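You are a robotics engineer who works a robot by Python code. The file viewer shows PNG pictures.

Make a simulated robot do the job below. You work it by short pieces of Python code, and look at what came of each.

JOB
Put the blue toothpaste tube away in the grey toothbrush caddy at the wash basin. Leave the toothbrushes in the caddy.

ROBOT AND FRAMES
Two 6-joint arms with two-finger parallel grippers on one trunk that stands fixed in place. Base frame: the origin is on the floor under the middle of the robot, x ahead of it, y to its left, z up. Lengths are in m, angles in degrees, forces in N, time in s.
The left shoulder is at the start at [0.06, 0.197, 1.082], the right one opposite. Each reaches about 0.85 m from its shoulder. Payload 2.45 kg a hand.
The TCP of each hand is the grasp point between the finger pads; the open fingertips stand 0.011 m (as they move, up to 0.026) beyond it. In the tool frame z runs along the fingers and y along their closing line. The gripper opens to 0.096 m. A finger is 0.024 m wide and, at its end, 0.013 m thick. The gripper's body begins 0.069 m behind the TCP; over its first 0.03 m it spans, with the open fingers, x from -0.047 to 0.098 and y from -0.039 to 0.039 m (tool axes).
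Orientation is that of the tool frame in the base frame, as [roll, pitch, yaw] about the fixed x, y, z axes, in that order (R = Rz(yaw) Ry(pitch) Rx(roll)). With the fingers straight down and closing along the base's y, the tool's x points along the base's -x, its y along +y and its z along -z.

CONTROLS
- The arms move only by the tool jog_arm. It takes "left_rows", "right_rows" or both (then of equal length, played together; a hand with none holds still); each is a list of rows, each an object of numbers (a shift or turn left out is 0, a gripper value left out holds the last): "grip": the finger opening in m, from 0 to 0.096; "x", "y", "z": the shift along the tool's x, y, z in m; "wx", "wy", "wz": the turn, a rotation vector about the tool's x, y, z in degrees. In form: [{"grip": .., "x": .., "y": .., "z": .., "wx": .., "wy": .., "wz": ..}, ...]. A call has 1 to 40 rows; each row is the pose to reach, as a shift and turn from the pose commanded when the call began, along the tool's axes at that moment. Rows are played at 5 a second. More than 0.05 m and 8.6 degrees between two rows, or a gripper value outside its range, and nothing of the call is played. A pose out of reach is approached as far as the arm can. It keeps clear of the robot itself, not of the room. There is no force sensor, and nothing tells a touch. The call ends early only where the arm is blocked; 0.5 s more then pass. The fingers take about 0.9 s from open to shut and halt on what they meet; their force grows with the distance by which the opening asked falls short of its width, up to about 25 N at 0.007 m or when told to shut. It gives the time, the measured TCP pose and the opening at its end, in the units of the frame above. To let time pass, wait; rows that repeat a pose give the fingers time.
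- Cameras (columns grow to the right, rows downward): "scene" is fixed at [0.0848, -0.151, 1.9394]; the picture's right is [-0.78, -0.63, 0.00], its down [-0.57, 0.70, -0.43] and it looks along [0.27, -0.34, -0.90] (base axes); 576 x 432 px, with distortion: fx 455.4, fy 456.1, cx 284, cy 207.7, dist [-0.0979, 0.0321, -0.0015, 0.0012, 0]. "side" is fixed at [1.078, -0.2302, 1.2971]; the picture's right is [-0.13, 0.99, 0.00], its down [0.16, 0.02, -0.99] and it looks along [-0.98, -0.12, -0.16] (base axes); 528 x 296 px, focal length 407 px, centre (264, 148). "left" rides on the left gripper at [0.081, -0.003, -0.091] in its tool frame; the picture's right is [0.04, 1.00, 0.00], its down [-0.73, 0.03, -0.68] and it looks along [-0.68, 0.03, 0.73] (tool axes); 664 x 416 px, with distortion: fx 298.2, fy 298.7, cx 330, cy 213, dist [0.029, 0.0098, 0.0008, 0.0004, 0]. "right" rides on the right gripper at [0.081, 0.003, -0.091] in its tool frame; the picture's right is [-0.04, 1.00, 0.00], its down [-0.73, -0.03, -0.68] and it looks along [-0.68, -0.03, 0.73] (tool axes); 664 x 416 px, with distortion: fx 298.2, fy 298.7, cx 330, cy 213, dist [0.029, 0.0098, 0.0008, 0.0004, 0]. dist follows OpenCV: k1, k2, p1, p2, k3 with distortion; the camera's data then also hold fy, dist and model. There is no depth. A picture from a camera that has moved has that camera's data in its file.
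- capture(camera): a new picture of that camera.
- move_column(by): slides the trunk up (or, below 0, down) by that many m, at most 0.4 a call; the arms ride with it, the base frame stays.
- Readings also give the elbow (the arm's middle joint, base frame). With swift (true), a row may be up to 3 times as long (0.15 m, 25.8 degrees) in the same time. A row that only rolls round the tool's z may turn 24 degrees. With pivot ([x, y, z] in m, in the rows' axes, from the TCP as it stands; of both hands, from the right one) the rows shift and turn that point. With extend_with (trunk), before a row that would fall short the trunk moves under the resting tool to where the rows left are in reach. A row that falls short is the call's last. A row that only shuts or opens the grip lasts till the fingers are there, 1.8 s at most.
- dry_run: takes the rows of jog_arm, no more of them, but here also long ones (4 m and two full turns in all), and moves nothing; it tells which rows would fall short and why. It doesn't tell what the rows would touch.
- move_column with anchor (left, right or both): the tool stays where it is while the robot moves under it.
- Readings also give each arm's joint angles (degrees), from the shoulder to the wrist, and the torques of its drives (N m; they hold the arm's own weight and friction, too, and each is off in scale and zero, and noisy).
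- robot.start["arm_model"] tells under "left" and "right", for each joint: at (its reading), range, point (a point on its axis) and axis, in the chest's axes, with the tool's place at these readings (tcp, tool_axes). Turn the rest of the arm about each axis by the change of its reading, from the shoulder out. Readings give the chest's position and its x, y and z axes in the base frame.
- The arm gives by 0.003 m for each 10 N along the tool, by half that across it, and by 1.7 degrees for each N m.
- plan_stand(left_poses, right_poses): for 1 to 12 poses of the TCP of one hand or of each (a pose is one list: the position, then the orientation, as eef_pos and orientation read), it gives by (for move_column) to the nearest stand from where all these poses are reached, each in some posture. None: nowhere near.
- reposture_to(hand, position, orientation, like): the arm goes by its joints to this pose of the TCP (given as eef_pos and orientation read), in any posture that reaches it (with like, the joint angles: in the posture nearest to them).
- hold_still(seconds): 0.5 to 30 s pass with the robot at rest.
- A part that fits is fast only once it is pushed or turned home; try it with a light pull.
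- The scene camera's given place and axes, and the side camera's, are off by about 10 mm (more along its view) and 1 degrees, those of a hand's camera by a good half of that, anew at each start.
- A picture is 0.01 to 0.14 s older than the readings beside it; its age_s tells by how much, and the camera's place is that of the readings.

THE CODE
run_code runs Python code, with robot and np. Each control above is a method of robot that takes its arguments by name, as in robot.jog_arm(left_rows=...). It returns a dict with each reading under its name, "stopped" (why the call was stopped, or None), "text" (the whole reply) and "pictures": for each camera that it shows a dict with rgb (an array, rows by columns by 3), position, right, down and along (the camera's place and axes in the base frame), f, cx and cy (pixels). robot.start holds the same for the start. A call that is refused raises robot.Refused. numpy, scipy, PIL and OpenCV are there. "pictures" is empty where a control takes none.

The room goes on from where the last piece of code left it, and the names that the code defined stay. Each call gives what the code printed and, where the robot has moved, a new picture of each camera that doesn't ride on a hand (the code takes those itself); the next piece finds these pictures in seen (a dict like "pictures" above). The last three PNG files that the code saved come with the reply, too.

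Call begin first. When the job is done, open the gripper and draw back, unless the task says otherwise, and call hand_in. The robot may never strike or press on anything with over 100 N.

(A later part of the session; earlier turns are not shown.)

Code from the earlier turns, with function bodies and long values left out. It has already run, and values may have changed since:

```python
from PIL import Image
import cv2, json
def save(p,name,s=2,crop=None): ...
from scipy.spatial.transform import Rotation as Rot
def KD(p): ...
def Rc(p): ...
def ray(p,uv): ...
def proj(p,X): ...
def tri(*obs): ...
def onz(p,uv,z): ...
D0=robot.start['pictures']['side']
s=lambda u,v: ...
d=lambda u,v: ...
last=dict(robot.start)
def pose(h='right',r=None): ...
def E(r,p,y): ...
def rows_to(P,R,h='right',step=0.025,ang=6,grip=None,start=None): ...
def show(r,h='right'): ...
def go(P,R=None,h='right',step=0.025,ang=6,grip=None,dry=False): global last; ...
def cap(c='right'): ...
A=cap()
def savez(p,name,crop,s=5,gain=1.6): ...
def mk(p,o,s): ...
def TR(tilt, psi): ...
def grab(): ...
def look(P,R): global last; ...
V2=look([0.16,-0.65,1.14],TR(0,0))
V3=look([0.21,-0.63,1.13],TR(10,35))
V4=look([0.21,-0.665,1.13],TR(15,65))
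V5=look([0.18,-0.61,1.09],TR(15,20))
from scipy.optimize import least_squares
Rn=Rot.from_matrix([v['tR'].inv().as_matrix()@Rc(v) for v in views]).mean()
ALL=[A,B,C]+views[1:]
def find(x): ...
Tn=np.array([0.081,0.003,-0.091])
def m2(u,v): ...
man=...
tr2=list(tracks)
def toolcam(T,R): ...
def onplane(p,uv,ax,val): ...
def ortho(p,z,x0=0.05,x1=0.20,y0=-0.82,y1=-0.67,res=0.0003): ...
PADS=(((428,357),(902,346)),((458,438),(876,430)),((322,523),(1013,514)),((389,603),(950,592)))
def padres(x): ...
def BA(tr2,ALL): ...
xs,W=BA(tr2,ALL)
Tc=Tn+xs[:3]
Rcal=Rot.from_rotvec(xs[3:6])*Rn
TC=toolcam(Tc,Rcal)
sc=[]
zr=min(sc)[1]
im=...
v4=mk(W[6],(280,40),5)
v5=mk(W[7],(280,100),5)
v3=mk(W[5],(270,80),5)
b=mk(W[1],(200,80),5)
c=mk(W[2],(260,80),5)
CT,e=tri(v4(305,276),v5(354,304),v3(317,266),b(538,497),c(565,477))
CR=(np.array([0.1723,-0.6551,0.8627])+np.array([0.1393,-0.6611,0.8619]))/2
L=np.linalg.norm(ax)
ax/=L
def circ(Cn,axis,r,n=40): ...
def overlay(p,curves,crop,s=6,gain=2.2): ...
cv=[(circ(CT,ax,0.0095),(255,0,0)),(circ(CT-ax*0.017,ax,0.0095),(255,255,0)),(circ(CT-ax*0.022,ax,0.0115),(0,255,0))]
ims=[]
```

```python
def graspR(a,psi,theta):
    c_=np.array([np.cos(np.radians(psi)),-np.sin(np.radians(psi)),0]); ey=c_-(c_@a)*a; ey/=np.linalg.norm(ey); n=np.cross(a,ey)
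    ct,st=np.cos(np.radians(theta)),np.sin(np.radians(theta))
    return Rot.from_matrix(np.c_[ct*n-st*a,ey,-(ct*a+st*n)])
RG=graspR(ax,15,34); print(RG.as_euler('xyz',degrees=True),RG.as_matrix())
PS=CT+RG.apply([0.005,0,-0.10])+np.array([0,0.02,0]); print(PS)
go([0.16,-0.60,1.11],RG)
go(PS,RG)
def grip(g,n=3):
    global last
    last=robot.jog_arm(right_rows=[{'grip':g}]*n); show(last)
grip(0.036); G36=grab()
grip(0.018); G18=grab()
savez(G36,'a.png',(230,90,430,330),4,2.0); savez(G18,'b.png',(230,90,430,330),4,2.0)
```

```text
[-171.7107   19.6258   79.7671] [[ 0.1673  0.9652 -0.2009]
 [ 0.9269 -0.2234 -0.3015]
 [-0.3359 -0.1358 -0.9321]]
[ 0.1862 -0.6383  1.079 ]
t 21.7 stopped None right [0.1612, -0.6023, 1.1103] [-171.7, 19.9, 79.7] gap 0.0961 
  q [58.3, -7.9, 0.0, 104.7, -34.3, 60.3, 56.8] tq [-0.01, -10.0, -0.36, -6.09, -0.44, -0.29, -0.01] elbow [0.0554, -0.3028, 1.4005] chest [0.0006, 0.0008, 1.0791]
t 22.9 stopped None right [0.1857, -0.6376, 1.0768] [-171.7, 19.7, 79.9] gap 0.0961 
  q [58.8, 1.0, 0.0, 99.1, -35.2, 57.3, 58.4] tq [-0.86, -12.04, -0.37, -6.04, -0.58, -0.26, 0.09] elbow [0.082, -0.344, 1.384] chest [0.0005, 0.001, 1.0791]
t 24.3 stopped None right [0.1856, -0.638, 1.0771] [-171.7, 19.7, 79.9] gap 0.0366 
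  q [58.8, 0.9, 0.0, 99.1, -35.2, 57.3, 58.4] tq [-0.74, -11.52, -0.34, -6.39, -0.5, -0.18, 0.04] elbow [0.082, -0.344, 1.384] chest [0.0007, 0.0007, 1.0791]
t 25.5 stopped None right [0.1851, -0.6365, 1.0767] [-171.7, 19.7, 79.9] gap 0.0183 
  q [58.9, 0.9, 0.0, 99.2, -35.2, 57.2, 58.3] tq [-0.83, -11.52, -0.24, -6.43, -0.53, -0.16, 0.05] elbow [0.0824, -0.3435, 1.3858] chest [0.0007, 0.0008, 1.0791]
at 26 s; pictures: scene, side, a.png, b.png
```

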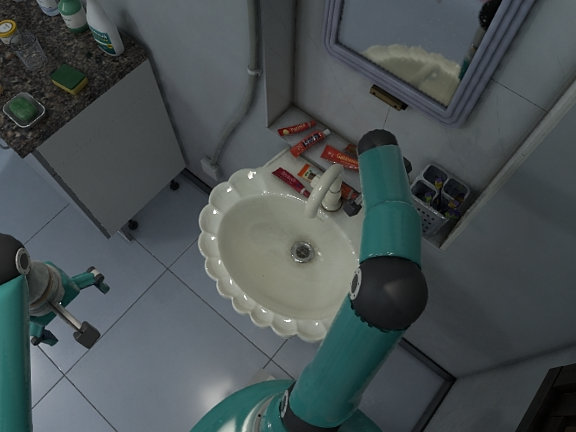

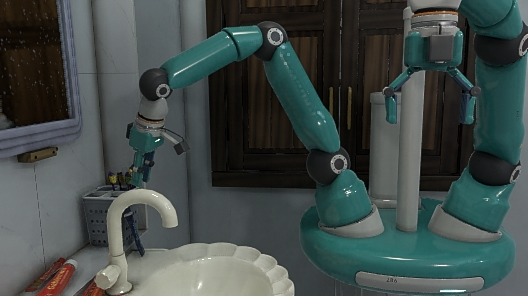

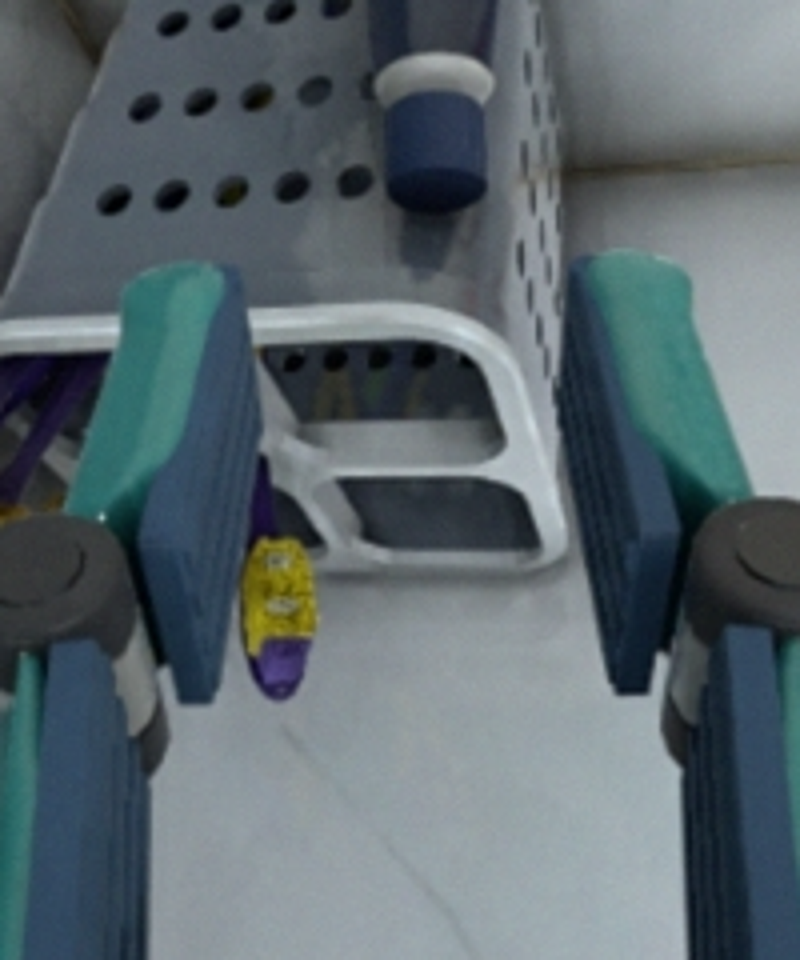

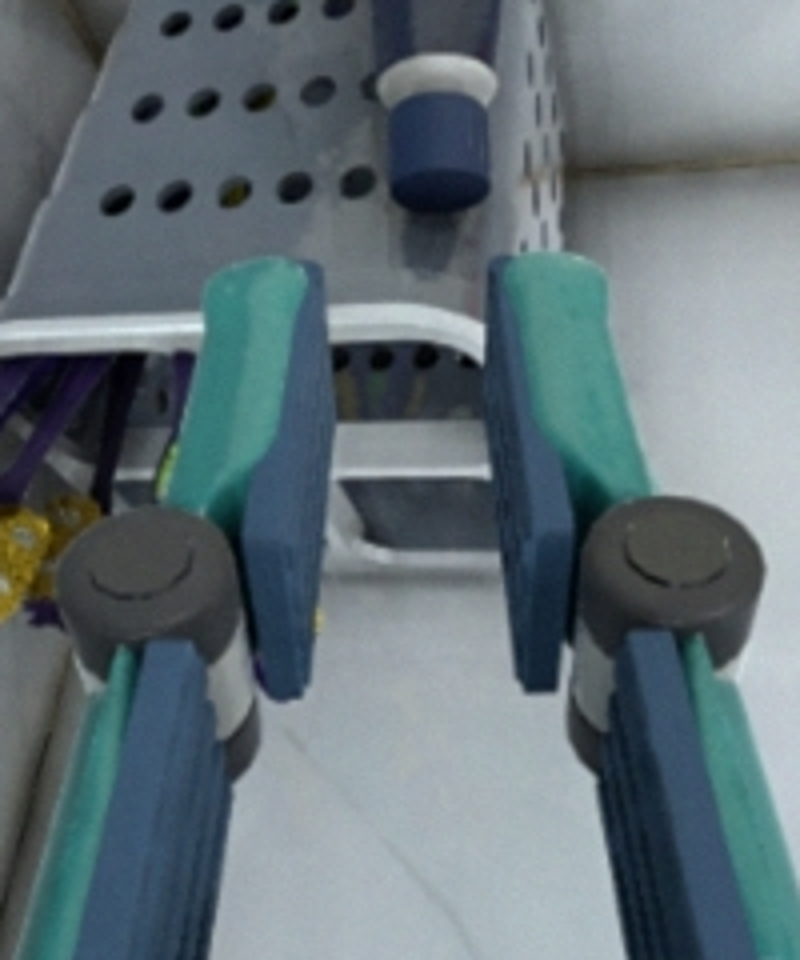

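```python
g=lambda u,v:(230+(u+.5)/4-.5,90+(v+.5)/4-.5)
for n,uv in dict(L18=(321,263),R18=(488,258),L36=(239,266),R36=(570,257),L18out=(205,295),R18out=(606,280),Lbase=(290,540),Rbase=(532,533)).items(): print(n,onplane(TC,g(*uv),0,0.0117))
for n,uv in dict(Lk=(60,570),Lk2=(232,560),Lkc=(143,560),Rkc=(678,545)).items(): print(n,onplane(TC,g(*uv),0,0.016))
def cal(v):
    v=dict(v); R0=Rot.from_matrix(Rc(v))*Rn.inv(); p0=np.array(v['position'])-R0.apply(Tn)
    M=(R0*Rcal).as_matrix(); v.update(position=p0+R0.apply(Tc),right=M[:,0],down=M[:,1],along=M[:,2],p0=p0,R0=R0); return v
for G,uv in((G36,(437,188)),(G18,(440,188))):
    w=cal(G); print(w['p0'],proj(w,CT),g(*uv))
# obstacle points
def rrect(x0,x1,y0,y1,r,z,n=14):
    P=[]
    for cx,cy,a0 in((x1-r,y1-r,0),(x0+r,y1-r,90),(x0+r,y0+r,180),(x1-r,y0+r,270)):
        for t in np.radians(np.linspace(a0,a0+90,n)): P.append((cx+r*np.cos(t),cy+r*np.sin(t),z))
    P=np.array(P+P[:1]); out=[]
    for p,q in zip(P[:-1],P[1:]):
        k=max(1,int(np.linalg.norm(q-p)/0.0015)); out+=[p+(q-p)*i/k for i in range(k)]
    return np.array(out)
wall=np.vstack([rrect(0.064+d_,0.1755-d_,-0.805+d_,-0.699-d_,0.018,z) for z in np.arange(0.885,1.008,0.002) for d_ in [(1.005-z)*0.04]])
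rim=np.vstack([rrect(0.060,0.1795,-0.808,-0.695,0.02,z) for z in(1.005,1.009,1.013)]+[rrect(0.1215,0.1725,-0.7505,-0.703,0.011,z) for z in(1.003,1.008,1.013)])
rng=np.random.default_rng(0)
def blob(p,q,r,n=500):
    d_=rng.normal(size=(n,3)); d_/=np.linalg.norm(d_,axis=1)[:,None]; return np.array(p)+np.outer(rng.random(n),np.array(q)-p)+d_*r
green=np.vstack([blob([0.126,-0.699,1.040],[0.131,-0.699,1.060],0.0085),blob([0.129,-0.70,1.06],[0.1305,-0.699,1.066],0.004),blob([0.114,-0.706,1.01],[0.122,-0.703,1.04],0.003)])
yellow=np.vstack([blob([0.126,-0.742,1.041],[0.131,-0.743,1.061],0.0085),blob([0.129,-0.745,1.06],[0.13,-0.745,1.066],0.004)])
def boxd(P,lo,hi):
    q=np.maximum(np.array(lo)-P,P-np.array(hi)); return np.where((q<0).all(1),q.max(1),np.linalg.norm(np.maximum(q,0),axis=1))
def clear(P,R,gap,obs):
    Q=R.inv().apply(obs-P); Q[:,1]=abs(Q[:,1]); h=gap/2
    return min(boxd(Q,[-.012,h,-.022],[.012,h+.0135,.026]).min(),boxd(Q,[-.017,h+.005,-.032],[.017,h+.022,-.012]).min(),boxd(Q,[-.012,h+.004,-.08],[.012,h+.024,-.02]).min(),boxd(Q,[-.047,0,-.10],[.098,.039,-.069]).min())
for th in (30,34):
  for psi in (10,15,20):
    R=graspR(ax,psi,th)
    for xo in (-0.004,-0.002,0):
        # the tube axis leaves the pad's end edge at tool x=xo, 0.0135 below the cap top
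        P=CT-ax*0.0135-R.apply([xo,0,0.0255])
        print(th,psi,xo,'top x',round(R.inv().apply(CT-P)[0],4),[round(min(clear(P,R,gp,o) for gp in(0.018,0.026,0.034)),4) for o in(wall,rim,green)],'low',round(max((CT-P-R.apply([0.012,0,0.0255]))@ax,0),4))
```

```text
L18 [ 0.0117 -0.0094  0.0236]
R18 [0.0117 0.0091 0.0237]
L36 [ 0.0117 -0.0186  0.0234]
R36 [0.0117 0.0182 0.0234]
L18out [ 0.0117 -0.0217  0.0178]
R18out [0.0117 0.0216 0.0187]
Lbase [ 0.0117 -0.01   -0.0195]
Rbase [ 0.0117  0.0106 -0.0192]
Lk [ 0.016  -0.0272 -0.0264]
Lk2 [ 0.016  -0.0137 -0.0258]
Lkc [ 0.016  -0.0208 -0.0256]
Rkc [ 0.016   0.0214 -0.0251]
[ 0.1858 -0.6361  1.0769] [[339.2444 138.352 ]] (338.875, 136.625)
[ 0.1853 -0.636   1.0767] [[340.007  138.6632]] (339.625, 136.625)
30 10 -0.004 top x -0.0107 [np.float64(0.0042), np.float64(0.0049), np.float64(0.0098)] low 0.0215
30 10 -0.002 top x -0.0087 [np.float64(0.0024), np.float64(0.0038), np.float64(0.0079)] low 0.0205
30 10 0 top x -0.0067 [np.float64(0.0005), np.float64(0.002), np.float64(0.0062)] low 0.0195
30 15 -0.004 top x -0.0107 [np.float64(0.0051), np.float64(0.0059), np.float64(0.0129)] low 0.0215
30 15 -0.002 top x -0.0087 [np.float64(0.0032), np.float64(0.0046), np.float64(0.011)] low 0.0205
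30 15 0 top x -0.0067 [np.float64(0.0012), np.float64(0.0026), np.float64(0.0092)] low 0.0195
30 20 -0.004 top x -0.0107 [np.float64(0.0055), np.float64(0.0068), np.float64(0.0147)] low 0.0215
30 20 -0.002 top x -0.0087 [np.float64(0.0037), np.float64(0.0051), np.float64(0.0141)] low 0.0205
30 20 0 top x -0.0067 [np.float64(0.0021), np.float64(0.0032), np.float64(0.0122)] low 0.0195
34 10 -0.004 top x -0.0115 [np.float64(0.0043), np.float64(0.0074), np.float64(0.0134)] low 0.0224
34 10 -0.002 top x -0.0095 [np.float64(0.0025), np.float64(0.0058), np.float64(0.0114)] low 0.0213
34 10 0 top x -0.0075 [np.float64(0.0006), np.float64(0.0038), np.float64(0.0095)] low 0.0202
34 15 -0.004 top x -0.0115 [np.float64(0.0052), np.float64(0.0083), np.float64(0.016)] low 0.0224
34 15 -0.002 top x -0.0095 [np.float64(0.0032), np.float64(0.0064), np.float64(0.0145)] low 0.0213
34 15 0 top x -0.0075 [np.float64(0.0014), np.float64(0.0044), np.float64(0.0125)] low 0.0202
34 20 -0.004 top x -0.0115 [np.float64(0.0057), np.float64(0.0089), np.float64(0.0185)] low 0.0224
34 20 -0.002 top x -0.0095 [np.float64(0.0039), np.float64(0.0069), np.float64(0.0175)] low 0.0213
34 20 0 top x -0.0075 [np.float64(0.0021), np.float64(0.0049), np.float64(0.0155)] low 0.0202
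at 26 s; pictures: none, as the robot has not moved
```

```python
PG=CT-ax*0.013-RG.apply([-0.002,0,0.0245]); print('PG',PG)
PP=PG+RG.apply([0.003,0,-0.025])
p0=pose()[0]
print([round(min(clear(p0+(PP-p0)*t,RG,0.034,o) for o in(wall,rim,green)),4) for t in np.linspace(0,1,8)])
print([round(min(clear(PP+(PG-PP)*t,RG,0.034,o) for o in(wall,rim,green)),4) for t in np.linspace(0,1,8)])
grip(0.034)
go(PP,RG,step=0.01); last=robot.hold_still(seconds=0.5); show(last)
G=cal(grab()); print(PP,G['p0'])
cv=[(circ(CT,ax,0.0092),(255,0,0)),(circ(CT-ax*0.0135,ax,0.0092),(255,255,0))]
Image.fromarray(overlay(G,cv,(250,70,420,240),6)).save('o.png')
```

```text
PG [ 0.1696 -0.6803  0.9971]
[np.float64(0.0455), np.float64(0.0403), np.float64(0.0362), np.float64(0.0324), np.float64(0.0275), np.float64(0.02), np.float64(0.0146), np.float64(0.0104)]
[np.float64(0.0104), np.float64(0.01), np.float64(0.0096), np.float64(0.0092), np.float64(0.0086), np.float64(0.0073), np.float64(0.0059), np.float64(0.0045)]
t 26.5 stopped None right [0.1863, -0.6358, 1.0775] [-171.6, 19.7, 79.9] gap 0.0342 
  q [58.8, 1.0, 0.0, 99.2, -35.2, 57.2, 58.4] tq [-0.79, -11.79, -0.35, -6.16, -0.57, -0.13, 0.07] elbow [0.0832, -0.3455, 1.3837] chest [0.0007, 0.0007, 1.0791]
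t 28.4 stopped None right [0.1721, -0.6708, 1.0211] [-172.0, 19.3, 79.8] gap 0.0342 
  q [65.0, 8.5, 0.0, 98.2, -35.1, 48.4, 56.7] tq [-0.94, -13.11, -0.33, -6.0, -0.58, -0.31, 0.09] elbow [0.095, -0.3819, 1.3629] chest [0.0006, 0.0009, 1.0791]
t 28.9 stopped None right [0.1726, -0.6709, 1.0215] [-172.0, 19.3, 79.8] gap 0.0342 
  q [64.9, 8.5, 0.0, 98.1, -35.2, 48.5, 56.7] tq [-1.04, -13.48, -0.34, -6.13, -0.47, -0.17, 0.05] elbow [0.095, -0.3819, 1.3629] chest [0.0007, 0.0008, 1.0791]
[ 0.1751 -0.67    1.0194] [ 0.1739 -0.6711  1.0209]
at 29 s; pictures: scene, side, o.png
```

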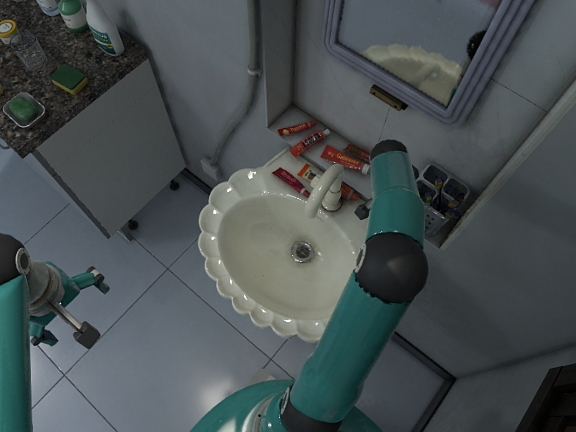

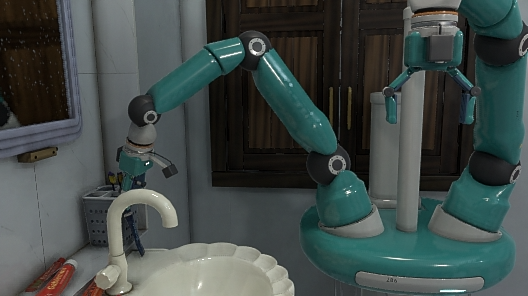

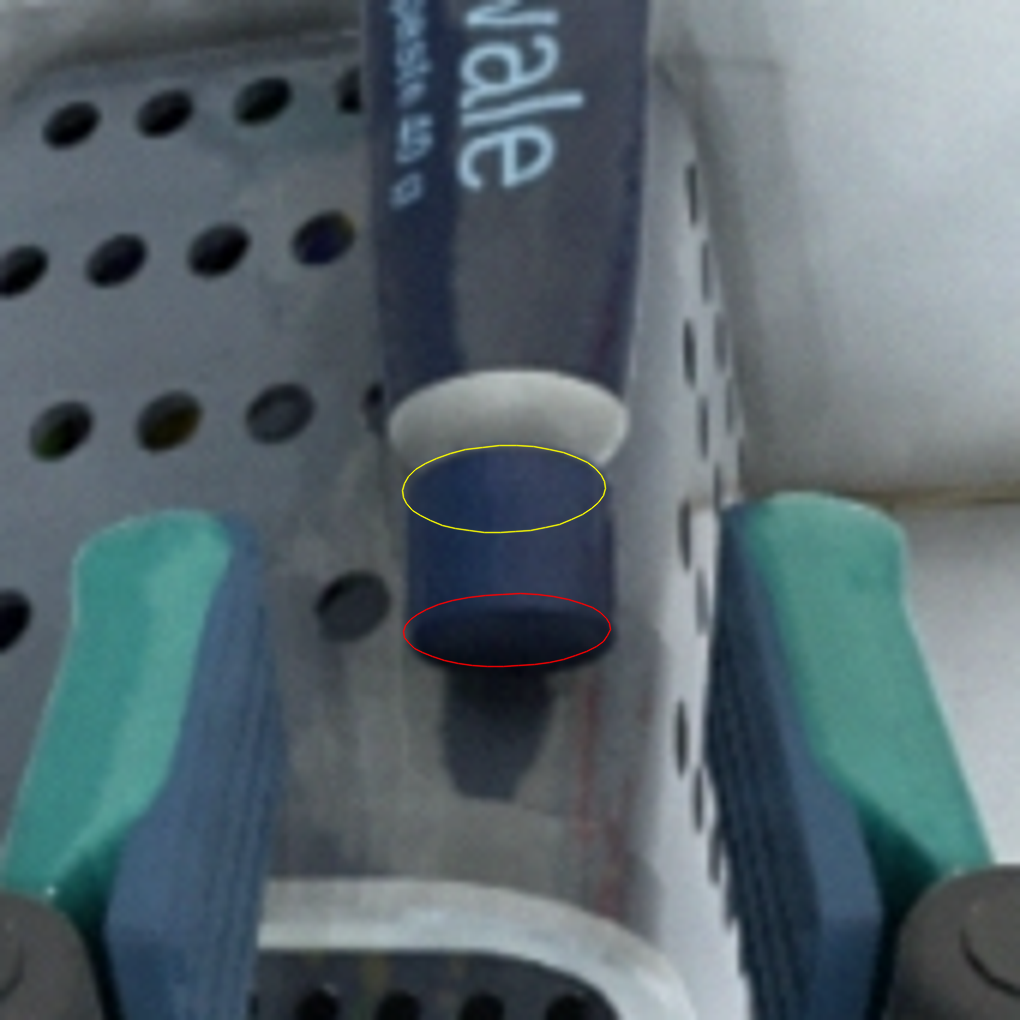

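```python
def captool(uv,G):
    o,d_=ray(TC,uv); X=G['R0'].inv().apply(CT-G['p0']); return o+d_*((X-o)@d_),X
want=RG.inv().apply(CT-PG); print(want)
now=captool((250+(511+.5)/6-.5,70+(634+.5)/6-.5),G); print(now)
dl=now[0]-want; dl[2]-=0.003; dl[0]+=0.001; print(dl)
def rel(dl,n=4,grip=None,hold=1):
    global last
    rows=[dict(zip('xyz',map(float,np.array(dl)*min(1,(i+1)/n)))) for i in range(n+hold)]
    if grip is not None:
        for r_ in rows: r_['grip']=grip
    last=robot.jog_arm(right_rows=rows); show(last)
rel(dl,5,hold=2)
G=cal(grab()); print(PG,G['p0'],G['R0'].inv().apply(CT-G['p0']))
Image.fromarray(overlay(G,cv,(250,90,420,260),6)).save('o.png')
```

```text
[-0.0093 -0.      0.0137]
(array([-0.011 ,  0.0014,  0.0394]), array([-0.0109,  0.001 ,  0.0395]))
[-0.0008  0.0014  0.0227]
t 30.3 stopped None right [0.1697, -0.6788, 0.9982] [-171.9, 19.3, 79.8] gap 0.0342 
  q [66.3, 11.1, 0.0, 98.0, -36.0, 45.7, 57.3] tq [-0.61, -13.58, -0.18, -5.75, -0.47, -0.27, 0.02] elbow [0.1004, -0.3913, 1.353] chest [0.0007, 0.0008, 1.0791]
[ 0.1696 -0.6803  0.9971] [ 0.17   -0.68    1.0003] [-0.0087  0.0001  0.0168]
at 30 s; pictures: scene, side, o.png
```

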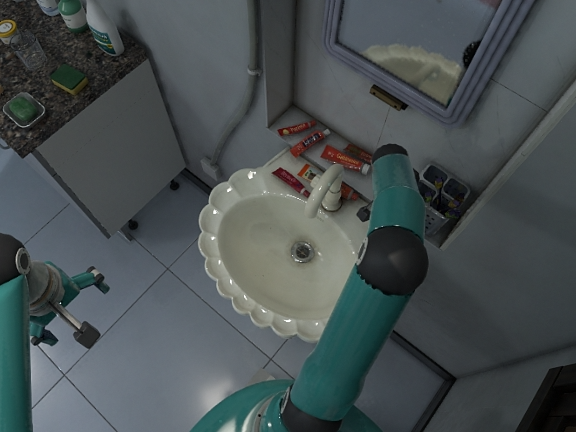

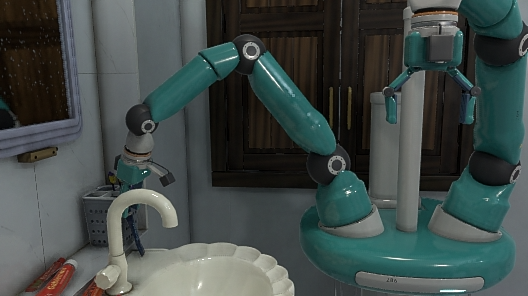

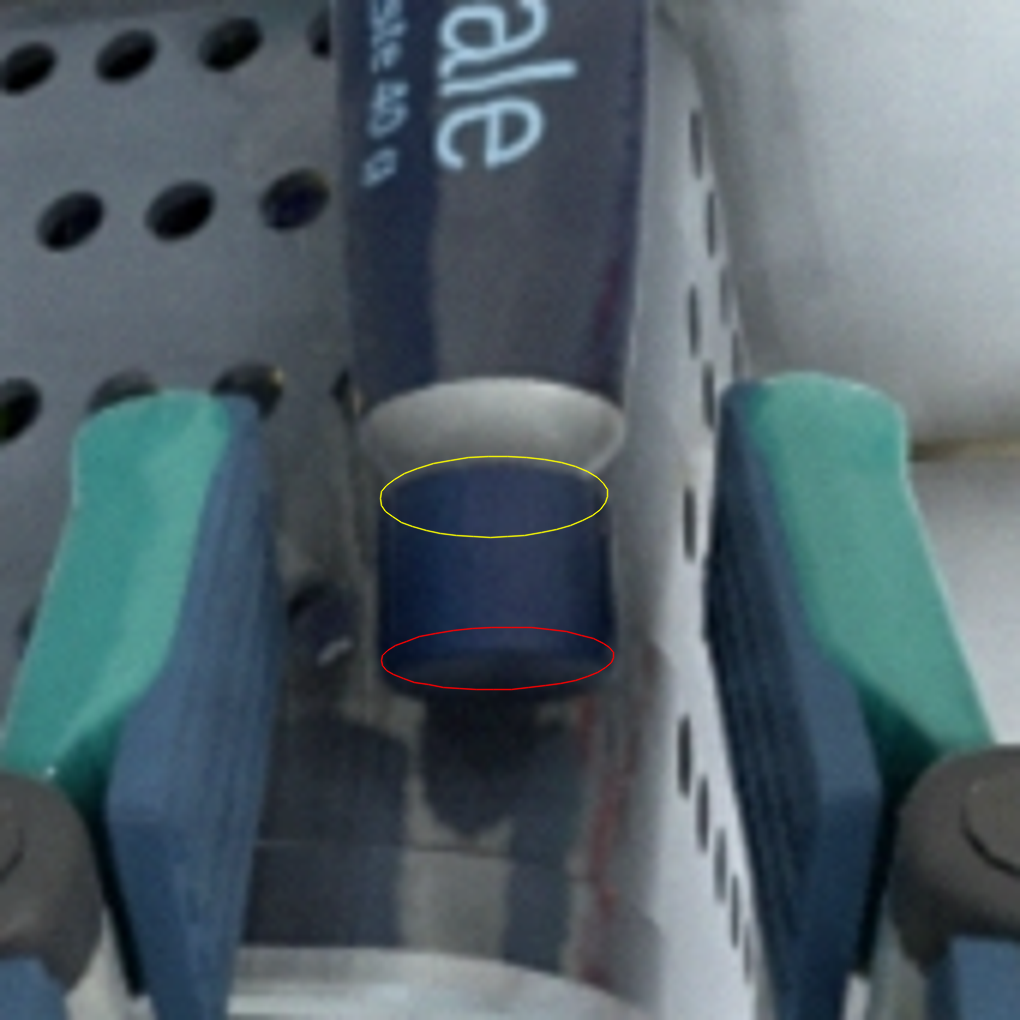

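```python
print(captool((250+(497+.5)/6-.5,90+(670+.5)/6-.5),G))
rel([-0.0007,0,0.0022],2,hold=1)
last=robot.jog_arm(right_rows=[{'grip':x} for x in (0.028,0.022,0.016,0.008,0.0,0.0)]); show(last)
G=cal(grab()); print(G['p0'],G['R0'].inv().apply(CT-G['p0']))
Image.fromarray(overlay(G,cv,(250,20,420,260),5)).save('o.png')
```

```text
(array([-0.0093,  0.    ,  0.0163]), array([-0.0087,  0.0001,  0.0168]))
t 31.0 stopped None right [0.1705, -0.6807, 0.9972] [-171.9, 19.3, 79.8] gap 0.0342 
  q [66.4, 11.3, 0.0, 98.1, -36.1, 45.4, 57.3] tq [-1.0, -13.88, -0.2, -5.7, -0.48, -0.16, 0.08] elbow [0.0991, -0.3931, 1.3496] chest [0.0008, 0.0007, 1.0791]
t 33.0 stopped None right [0.1708, -0.6804, 0.9972] [-171.9, 19.3, 79.8] gap 0.0189 
  q [66.3, 11.3, 0.0, 98.0, -36.1, 45.6, 57.4] tq [-0.63, -13.73, -0.43, -5.6, -0.53, -0.12, 0.06] elbow [0.0991, -0.3931, 1.3496] chest [0.0008, 0.0008, 1.0791]
[ 0.1697 -0.6801  0.9979] [-0.0093 -0.      0.0145]
at 33 s; pictures: scene, side, o.png
```

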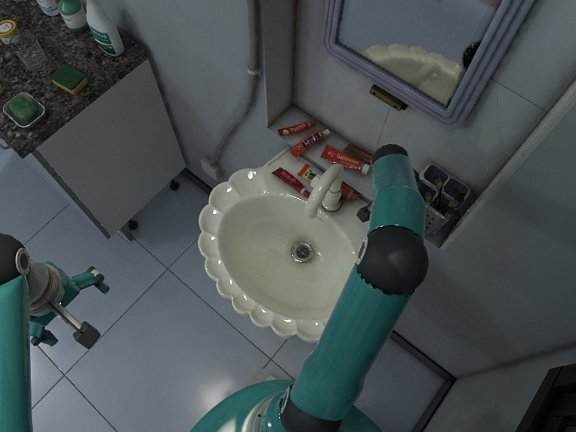

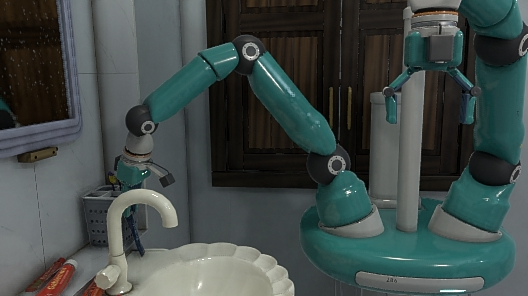

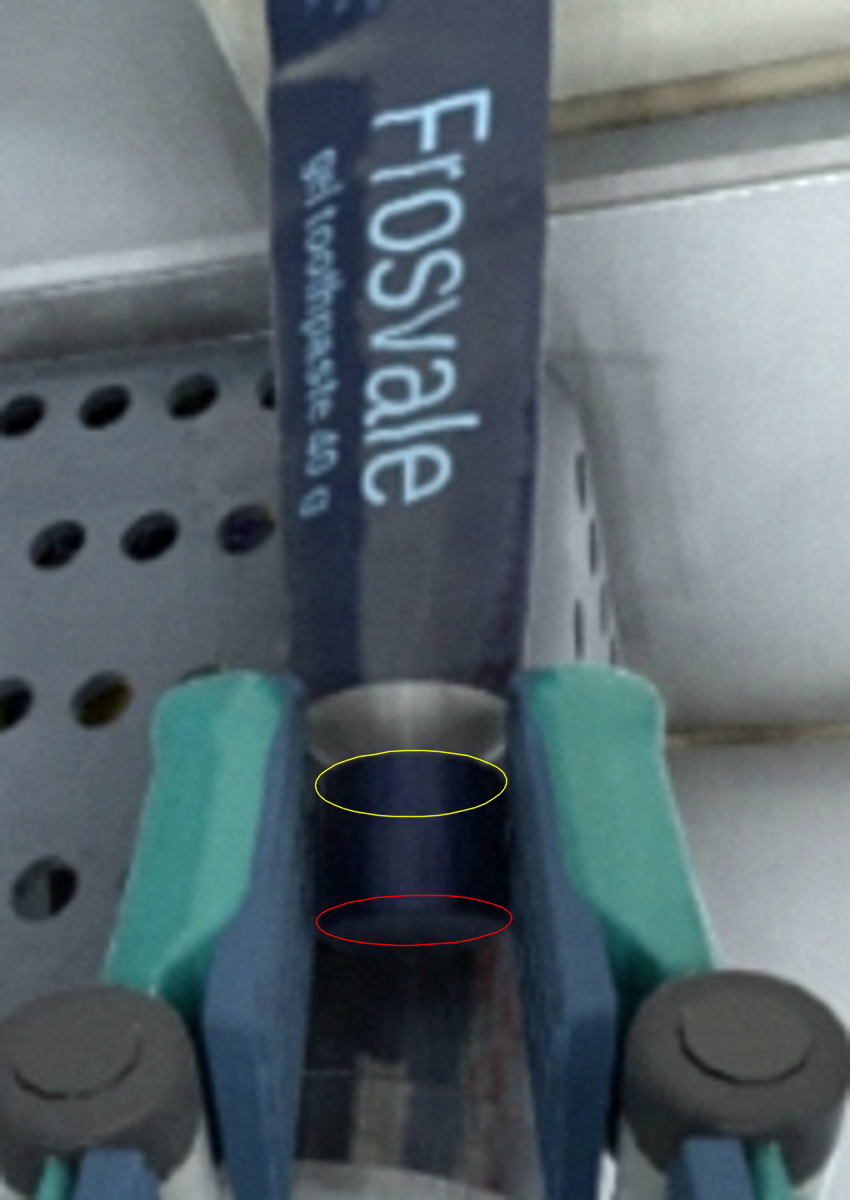

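```python
Gg=G
CTt=np.array([-0.0094,0,0.0140]); axt=G['R0'].inv().apply(ax)
CRt=[G['R0'].inv().apply(np.array(x)-CT)+CTt for x in ([0.1393,-0.6611,0.8619],[0.1723,-0.6551,0.8627])]
print(axt,CRt)
R=pose()[1]
rel(R.inv().apply([0.002,0.012,0.016]),4)
rel(R.inv().apply([0.004,0.012,0.020]),4)
G=cal(grab())
Image.fromarray(np.hstack([overlay(Gg,[],(270,0,400,240),4),overlay(G,[],(270,0,400,240),4)])).save('o.png')
```

```text
[-0.554   0.002  -0.8325] [array([ 0.0574, -0.0155,  0.127 ]), array([0.0682, 0.015 , 0.1179])]
t 34.2 stopped None right [0.1736, -0.6673, 1.0141] [-171.8, 19.2, 79.8] gap 0.0189 
  q [64.8, 8.5, 0.0, 99.6, -36.1, 47.4, 58.1] tq [-1.01, -13.18, -0.38, -6.13, -0.39, -0.1, 0.0] elbow [0.0965, -0.3801, 1.3614] chest [0.0007, 0.0008, 1.0791]
t 35.6 stopped None right [0.1769, -0.6558, 1.0331] [-171.8, 19.2, 79.8] gap 0.0189 
  q [62.9, 5.6, 0.0, 100.5, -35.8, 50.1, 58.4] tq [-1.02, -12.42, -0.16, -6.3, -0.42, -0.03, 0.01] elbow [0.0936, -0.3656, 1.3704] chest [0.0008, 0.0007, 1.0791]
at 36 s; pictures: scene, side, o.png
```

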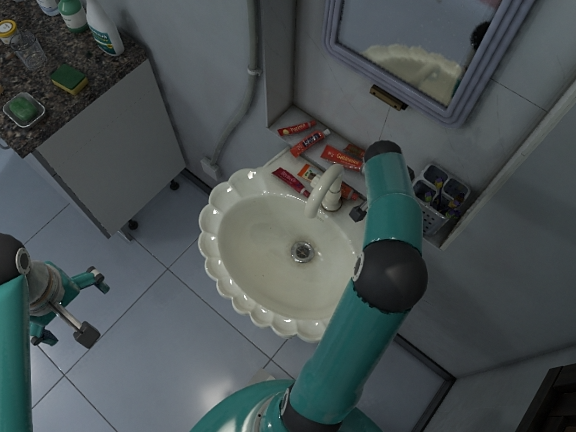

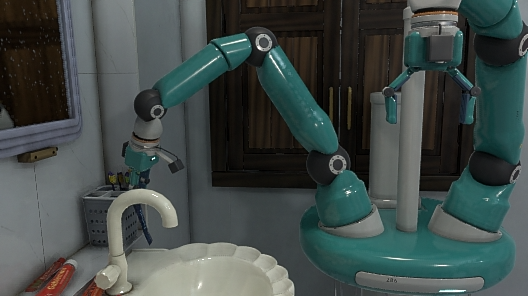

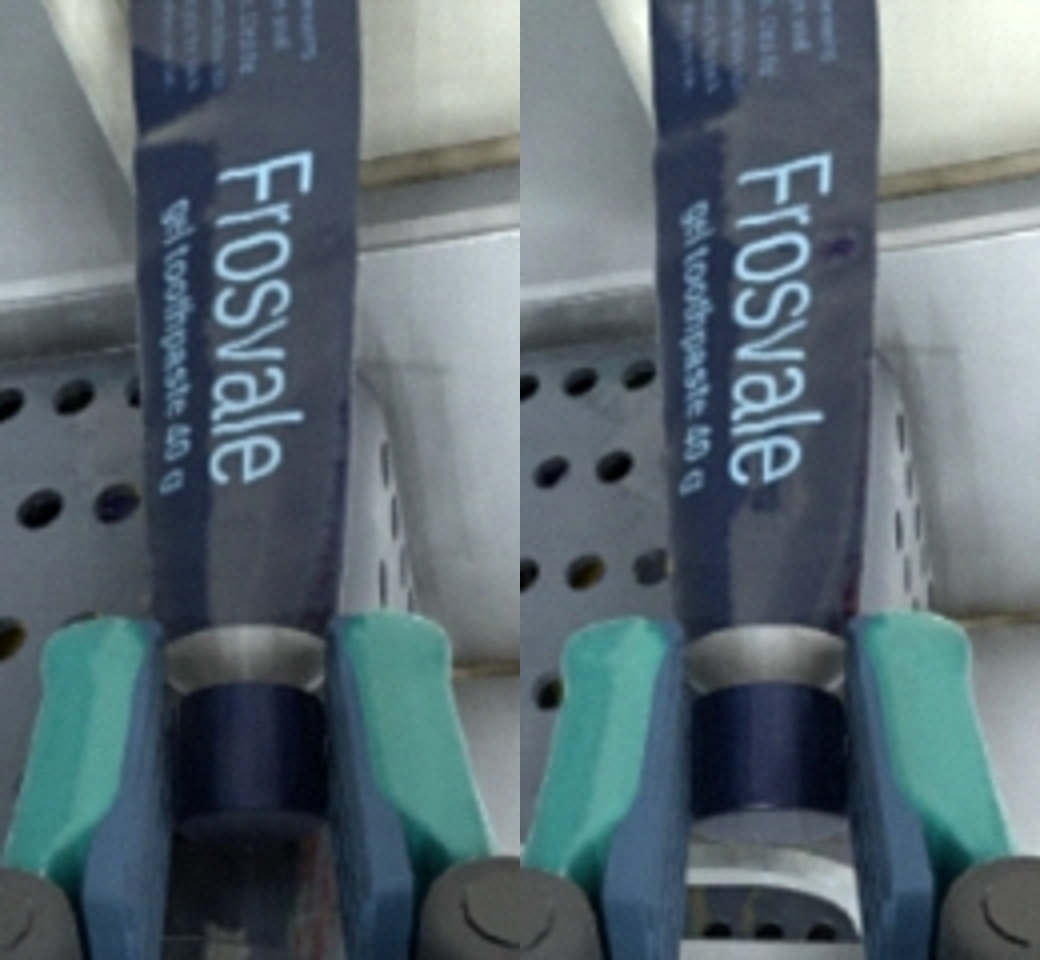

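```python
print('base',tri((W[0],m2(857,207)),(W[1],m2(898,141)),(W[8],m2(930,237))))
print('ring',tri((W[0],m2(884,260)),(W[1],m2(940,198)),(W[8],m2(970,311)),(W[4],m2(1047,75))))
tapc=np.array([onplane(D0,d(*uv)[1],0,0.311) for uv in [(585,720),(585,575),(575,450),(578,370),(610,315),(660,285),(720,280),(790,305),(840,360),(852,425)]]); print(tapc)
tapl=np.vstack([np.linspace(p,q,8) for p,q in zip(tapc[:-1],tapc[1:])])
Image.fromarray(np.hstack([overlay(W[1],[(tapl,(255,0,0))],(400,0,664,200),2,1.3),overlay(W[8],[(tapl,(255,0,0))],(400,50,664,250),2,1.3)])).save('o.png')
TH=np.degrees(np.arctan2(0.554,0.8325)); print(TH)
def tubepts(P,R):
    out=[]
    cd=(CRt[1]-CRt[0]); cd/=np.linalg.norm(cd); nd=np.cross(axt,cd)
    for s_ in np.linspace(0.019,0.13,30):
        f=(s_-0.019)/0.111; a_=0.0115+f*0.0055; b_=0.0115*(1-f**2)+0.001; t=np.linspace(0,2*np.pi,24)
        out.append(CTt-axt*s_+np.outer(a_*np.cos(t),cd)+np.outer(b_*np.sin(t),nd))
    return P+R.apply(np.vstack(out))
from scipy.spatial import cKDTree
KT={k:cKDTree(o) for k,o in dict(rim=rim,wall=wall,green=green,yellow=yellow).items()}
for psi in (30,40,50,60,70,75,80,90):
    R=graspR(np.array([0,0,1.]),psi,TH); res={}
    for zc in np.arange(1.038,1.165,0.005):
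        P=np.array([0.153,-0.728,zc])-R.apply(CTt); tp=tubepts(P,R)
        camc=P+R.apply(Tc-0.012*Rcal.as_matrix()[:,2])
        body=P+R.apply([[-.047,.039,-.069],[-.047,.045,-.1],[0,.05,-.15],[0,.06,-.22]])
        cur=dict(fg=clear(P,R,0.019,green),fy=clear(P,R,0.019,yellow),frim=clear(P,R,0.019,rim),tap=np.linalg.norm(tapl-camc,axis=1).min()-0.014-0.032,mir=body[:,1].min()+0.775,**{'t'+k:t.query(tp)[0].min() for k,t in KT.items()})
        if zc<1.04: cur['open_g']=clear(P,R,0.028,green)
        for k,v in cur.items(): res[k]=min(res.get(k,9),v)
    print(psi,{k:round(float(v)*1000) for k,v in res.items()})
```

```text
base (array([ 0.3277, -0.6363,  0.8637]), [0.0007, 0.0012, 0.0011])
ring (array([ 0.3267, -0.638 ,  0.9406]), [0.0022, 0.0014, 0.0005, 0.0014])
[[ 0.311  -0.6457  0.8701]
 [ 0.311  -0.6417  0.9361]
 [ 0.311  -0.6427  0.9914]
 [ 0.311  -0.6392  1.0264]
 [ 0.311  -0.6237  1.0507]
 [ 0.311  -0.6013  1.0643]
 [ 0.311  -0.5753  1.0674]
 [ 0.311  -0.5459  1.0579]
 [ 0.311  -0.5257  1.0354]
 [ 0.311  -0.5216  1.0079]]
33.64239388879442
30 {'fg': -4, 'fy': 7, 'frim': 3, 'tap': 37, 'mir': 40, 'trim': 3, 'twall': 2, 'tgreen': 16, 'tyellow': 6, 'open_g': -5}
40 {'fg': -2, 'fy': 9, 'frim': 3, 'tap': 18, 'mir': 33, 'trim': 3, 'twall': 3, 'tgreen': 16, 'tyellow': 7, 'open_g': -2}
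50 {'fg': 2, 'fy': 11, 'frim': 3, 'tap': 6, 'mir': 27, 'trim': 4, 'twall': 4, 'tgreen': 15, 'tyellow': 6, 'open_g': 2}
60 {'fg': 5, 'fy': 11, 'frim': 3, 'tap': 4, 'mir': 21, 'trim': 6, 'twall': 5, 'tgreen': 13, 'tyellow': 6, 'open_g': 4}
70 {'fg': 4, 'fy': 9, 'frim': 3, 'tap': 17, 'mir': 15, 'trim': 7, 'twall': 7, 'tgreen': 13, 'tyellow': 6, 'open_g': 7}
75 {'fg': 4, 'fy': 8, 'frim': 3, 'tap': 27, 'mir': 12, 'trim': 7, 'twall': 8, 'tgreen': 13, 'tyellow': 6, 'open_g': 8}
80 {'fg': 5, 'fy': 8, 'frim': 3, 'tap': 37, 'mir': 8, 'trim': 7, 'twall': 9, 'tgreen': 13, 'tyellow': 6, 'open_g': 10}
90 {'fg': 7, 'fy': 5, 'frim': 3, 'tap': 58, 'mir': -13, 'trim': 7, 'twall': 9, 'tgreen': 13, 'tyellow': 6, 'open_g': 13}
at 36 s; pictures: o.png
```

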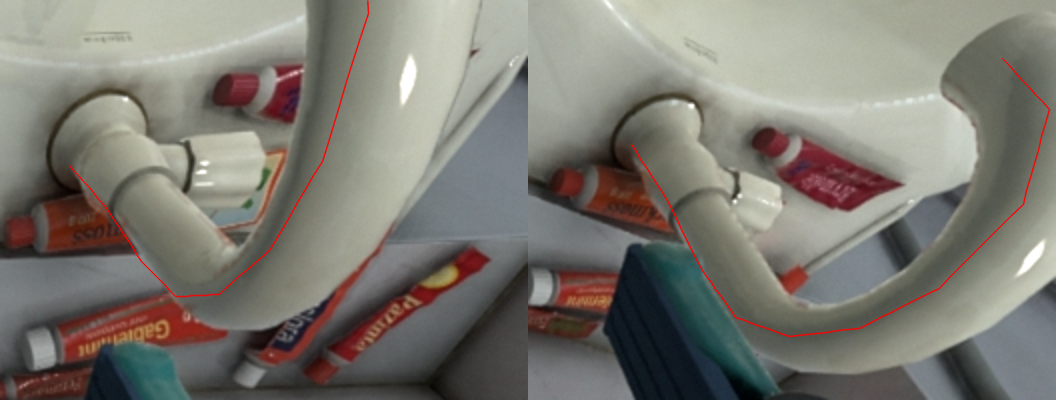

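```python
RI=graspR(np.array([0,0,1.]),68,TH); print(RI.as_euler('xyz',degrees=True))
def PI(x,y,z): return np.array([x,y,z])-RI.apply(CTt)
p,R=pose()
go([0.19,-0.645,1.17],R,step=0.02)
for q in (PI(0.20,-0.67,1.17),PI(0.153,-0.728,1.165),PI(0.153,-0.728,1.038)): go(q,RI,dry=True)
```

```text
[180.      33.6424  22.    ]
t 37.4 stopped None right [0.1915, -0.6454, 1.1706] [-171.7, 19.1, 79.8] gap 0.0189 
  q [55.7, -0.4, 0.0, 82.3, -31.3, 74.4, 50.1] tq [-0.65, -11.3, -0.3, -6.48, -0.7, -0.33, 0.09] elbow [0.0797, -0.3375, 1.3895] chest [0.0008, 0.0006, 1.079]
every row is in reach
every row is in reach
every row is in reach
at 37 s; pictures: scene, side
```

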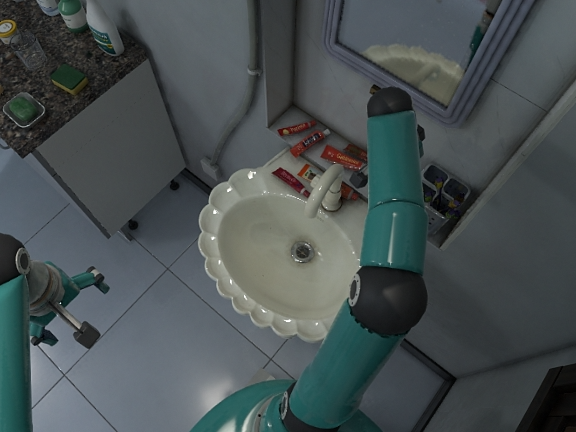

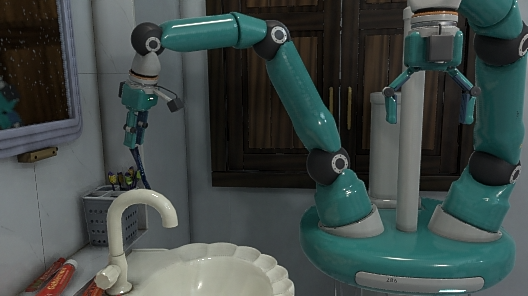

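```python
go(PI(0.195,-0.68,1.172),RI,ang=4); last=robot.hold_still(seconds=0.5)
G=cal(grab())
def model(G):
    P,R=G['p0'],G['R0']; return [(np.array([P+R.apply(CRt[0]),P+R.apply(CRt[1])]),(255,0,0)),(np.array([P+R.apply(CTt),P+R.apply((CRt[0]+CRt[1])/2)]),(255,255,0)),(rrect(0.1215,0.1725,-0.7505,-0.703,0.011,1.013),(0,255,0))]
Image.fromarray(overlay(G,model(G),(230,0,480,260),4)).save('o.png')
Dn=cap('side'); Image.fromarray(overlay(Dn,model(G),(60,20,230,260),4,1.6)).save('d.png')
```

```text
t 40.8 stopped None right [0.2077, -0.6736, 1.1776] [179.6, 33.8, 21.7] gap 0.0189 
  q [49.6, 17.4, 0.0, 58.6, -45.3, 97.8, 105.4] tq [-1.68, -14.82, -0.3, -5.86, -0.91, 0.09, 0.09] elbow [0.1485, -0.398, 1.3362] chest [0.001, 0.0005, 1.0791]
at 41 s; pictures: scene, side, o.png, d.png
```

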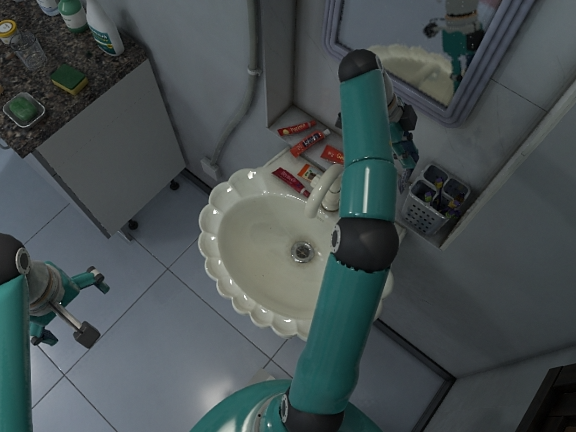

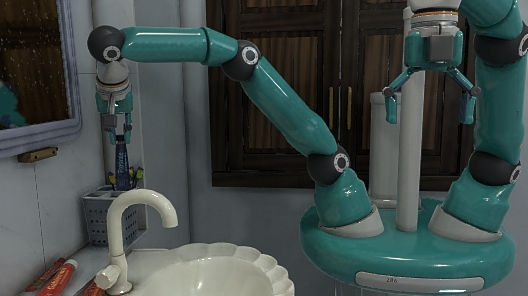

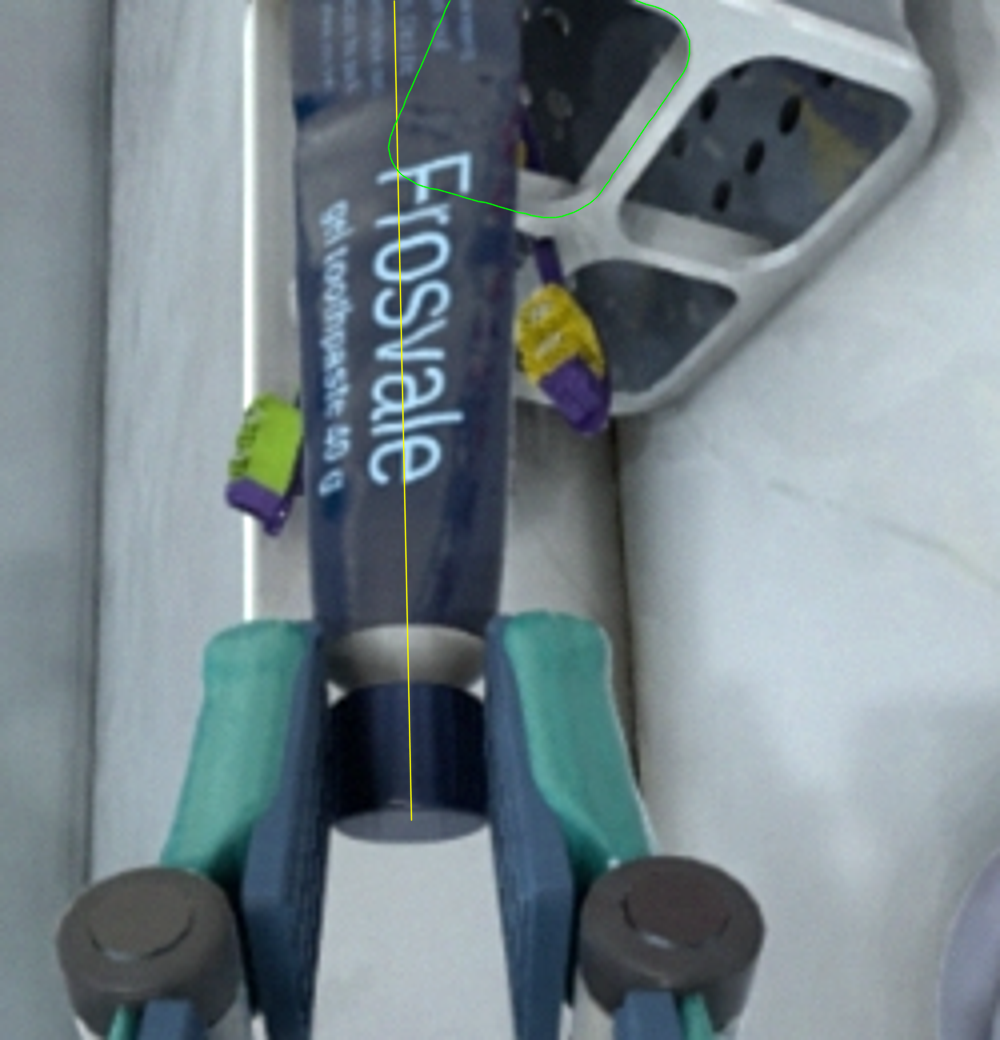

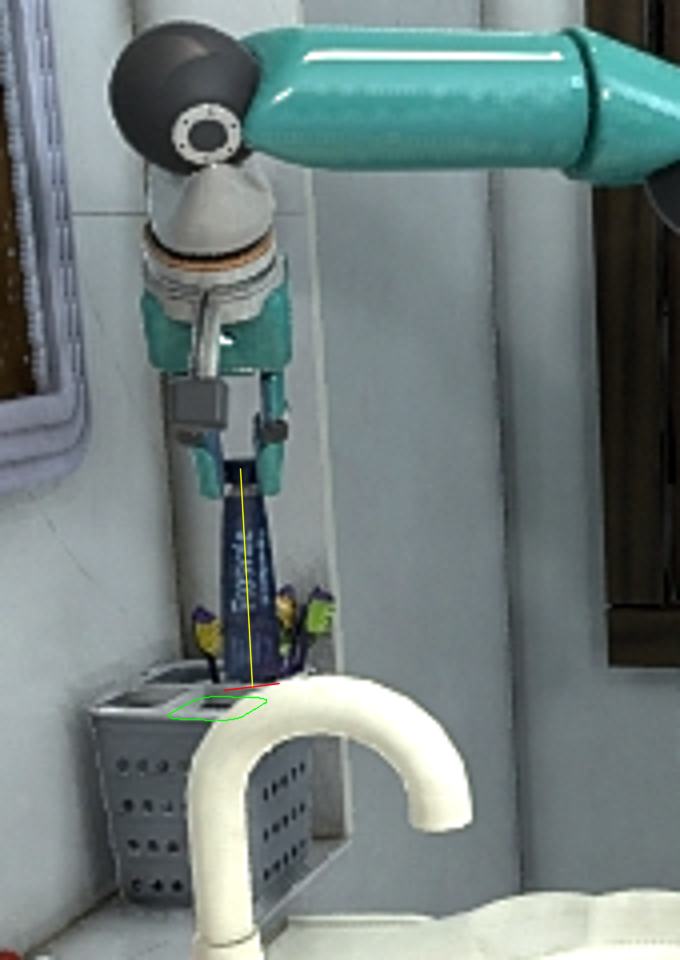

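```python
go(PI(0.185,-0.722,1.168),RI,step=0.012)
go(PI(0.154,-0.727,1.160),RI,step=0.008); last=robot.hold_still(seconds=0.5)
def report():
    G=cal(grab()); P,R=G['p0'],G['R0']; p2,R2=pose()
    print('cap',P+R.apply(CTt),p2+R2.apply(CTt),'crimp',[P+R.apply(x) for x in CRt],'mid',P+R.apply((CRt[0]+CRt[1])/2))
    Image.fromarray(overlay(G,model(G),(200,0,480,280),4)).save('o.png')
    Dn=cap('side'); Image.fromarray(overlay(Dn,[],(50,60,190,260),5,1.6)).save('d.png')
    Sn=cap('scene'); Image.fromarray(overlay(Sn,[],(370,110,500,250),6,1.9)).save('s.png')
    return G
G=report()
```

```text
t 42.6 stopped None right [0.1998, -0.7153, 1.1754] [-179.8, 33.8, 21.9] gap 0.0189 
  q [53.8, 26.2, 0.0, 41.8, -45.4, 101.1, 96.5] tq [-2.73, -16.89, -0.29, -5.78, -1.02, -0.09, 0.06] elbow [0.1647, -0.4295, 1.3018] chest [0.0007, 0.0008, 1.0791]
t 44.1 stopped None right [0.1695, -0.7224, 1.166] [179.6, 33.6, 22.1] gap 0.0189 
  q [58.3, 22.0, 0.0, 50.2, -43.8, 94.5, 96.3] tq [-1.36, -17.03, -0.41, -6.18, -0.85, -0.05, 0.01] elbow [0.1406, -0.4267, 1.3178] chest [0.0009, 0.0006, 1.0791]
cap [ 0.1541 -0.7279  1.1605] [ 0.1537 -0.7286  1.16  ] crimp [array([ 0.142 , -0.7169,  1.0294]), array([ 0.1666, -0.7397,  1.0311])] mid [ 0.1543 -0.7283  1.0302]
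at 45 s; pictures: scene, side, o.png, d.png, s.png
```

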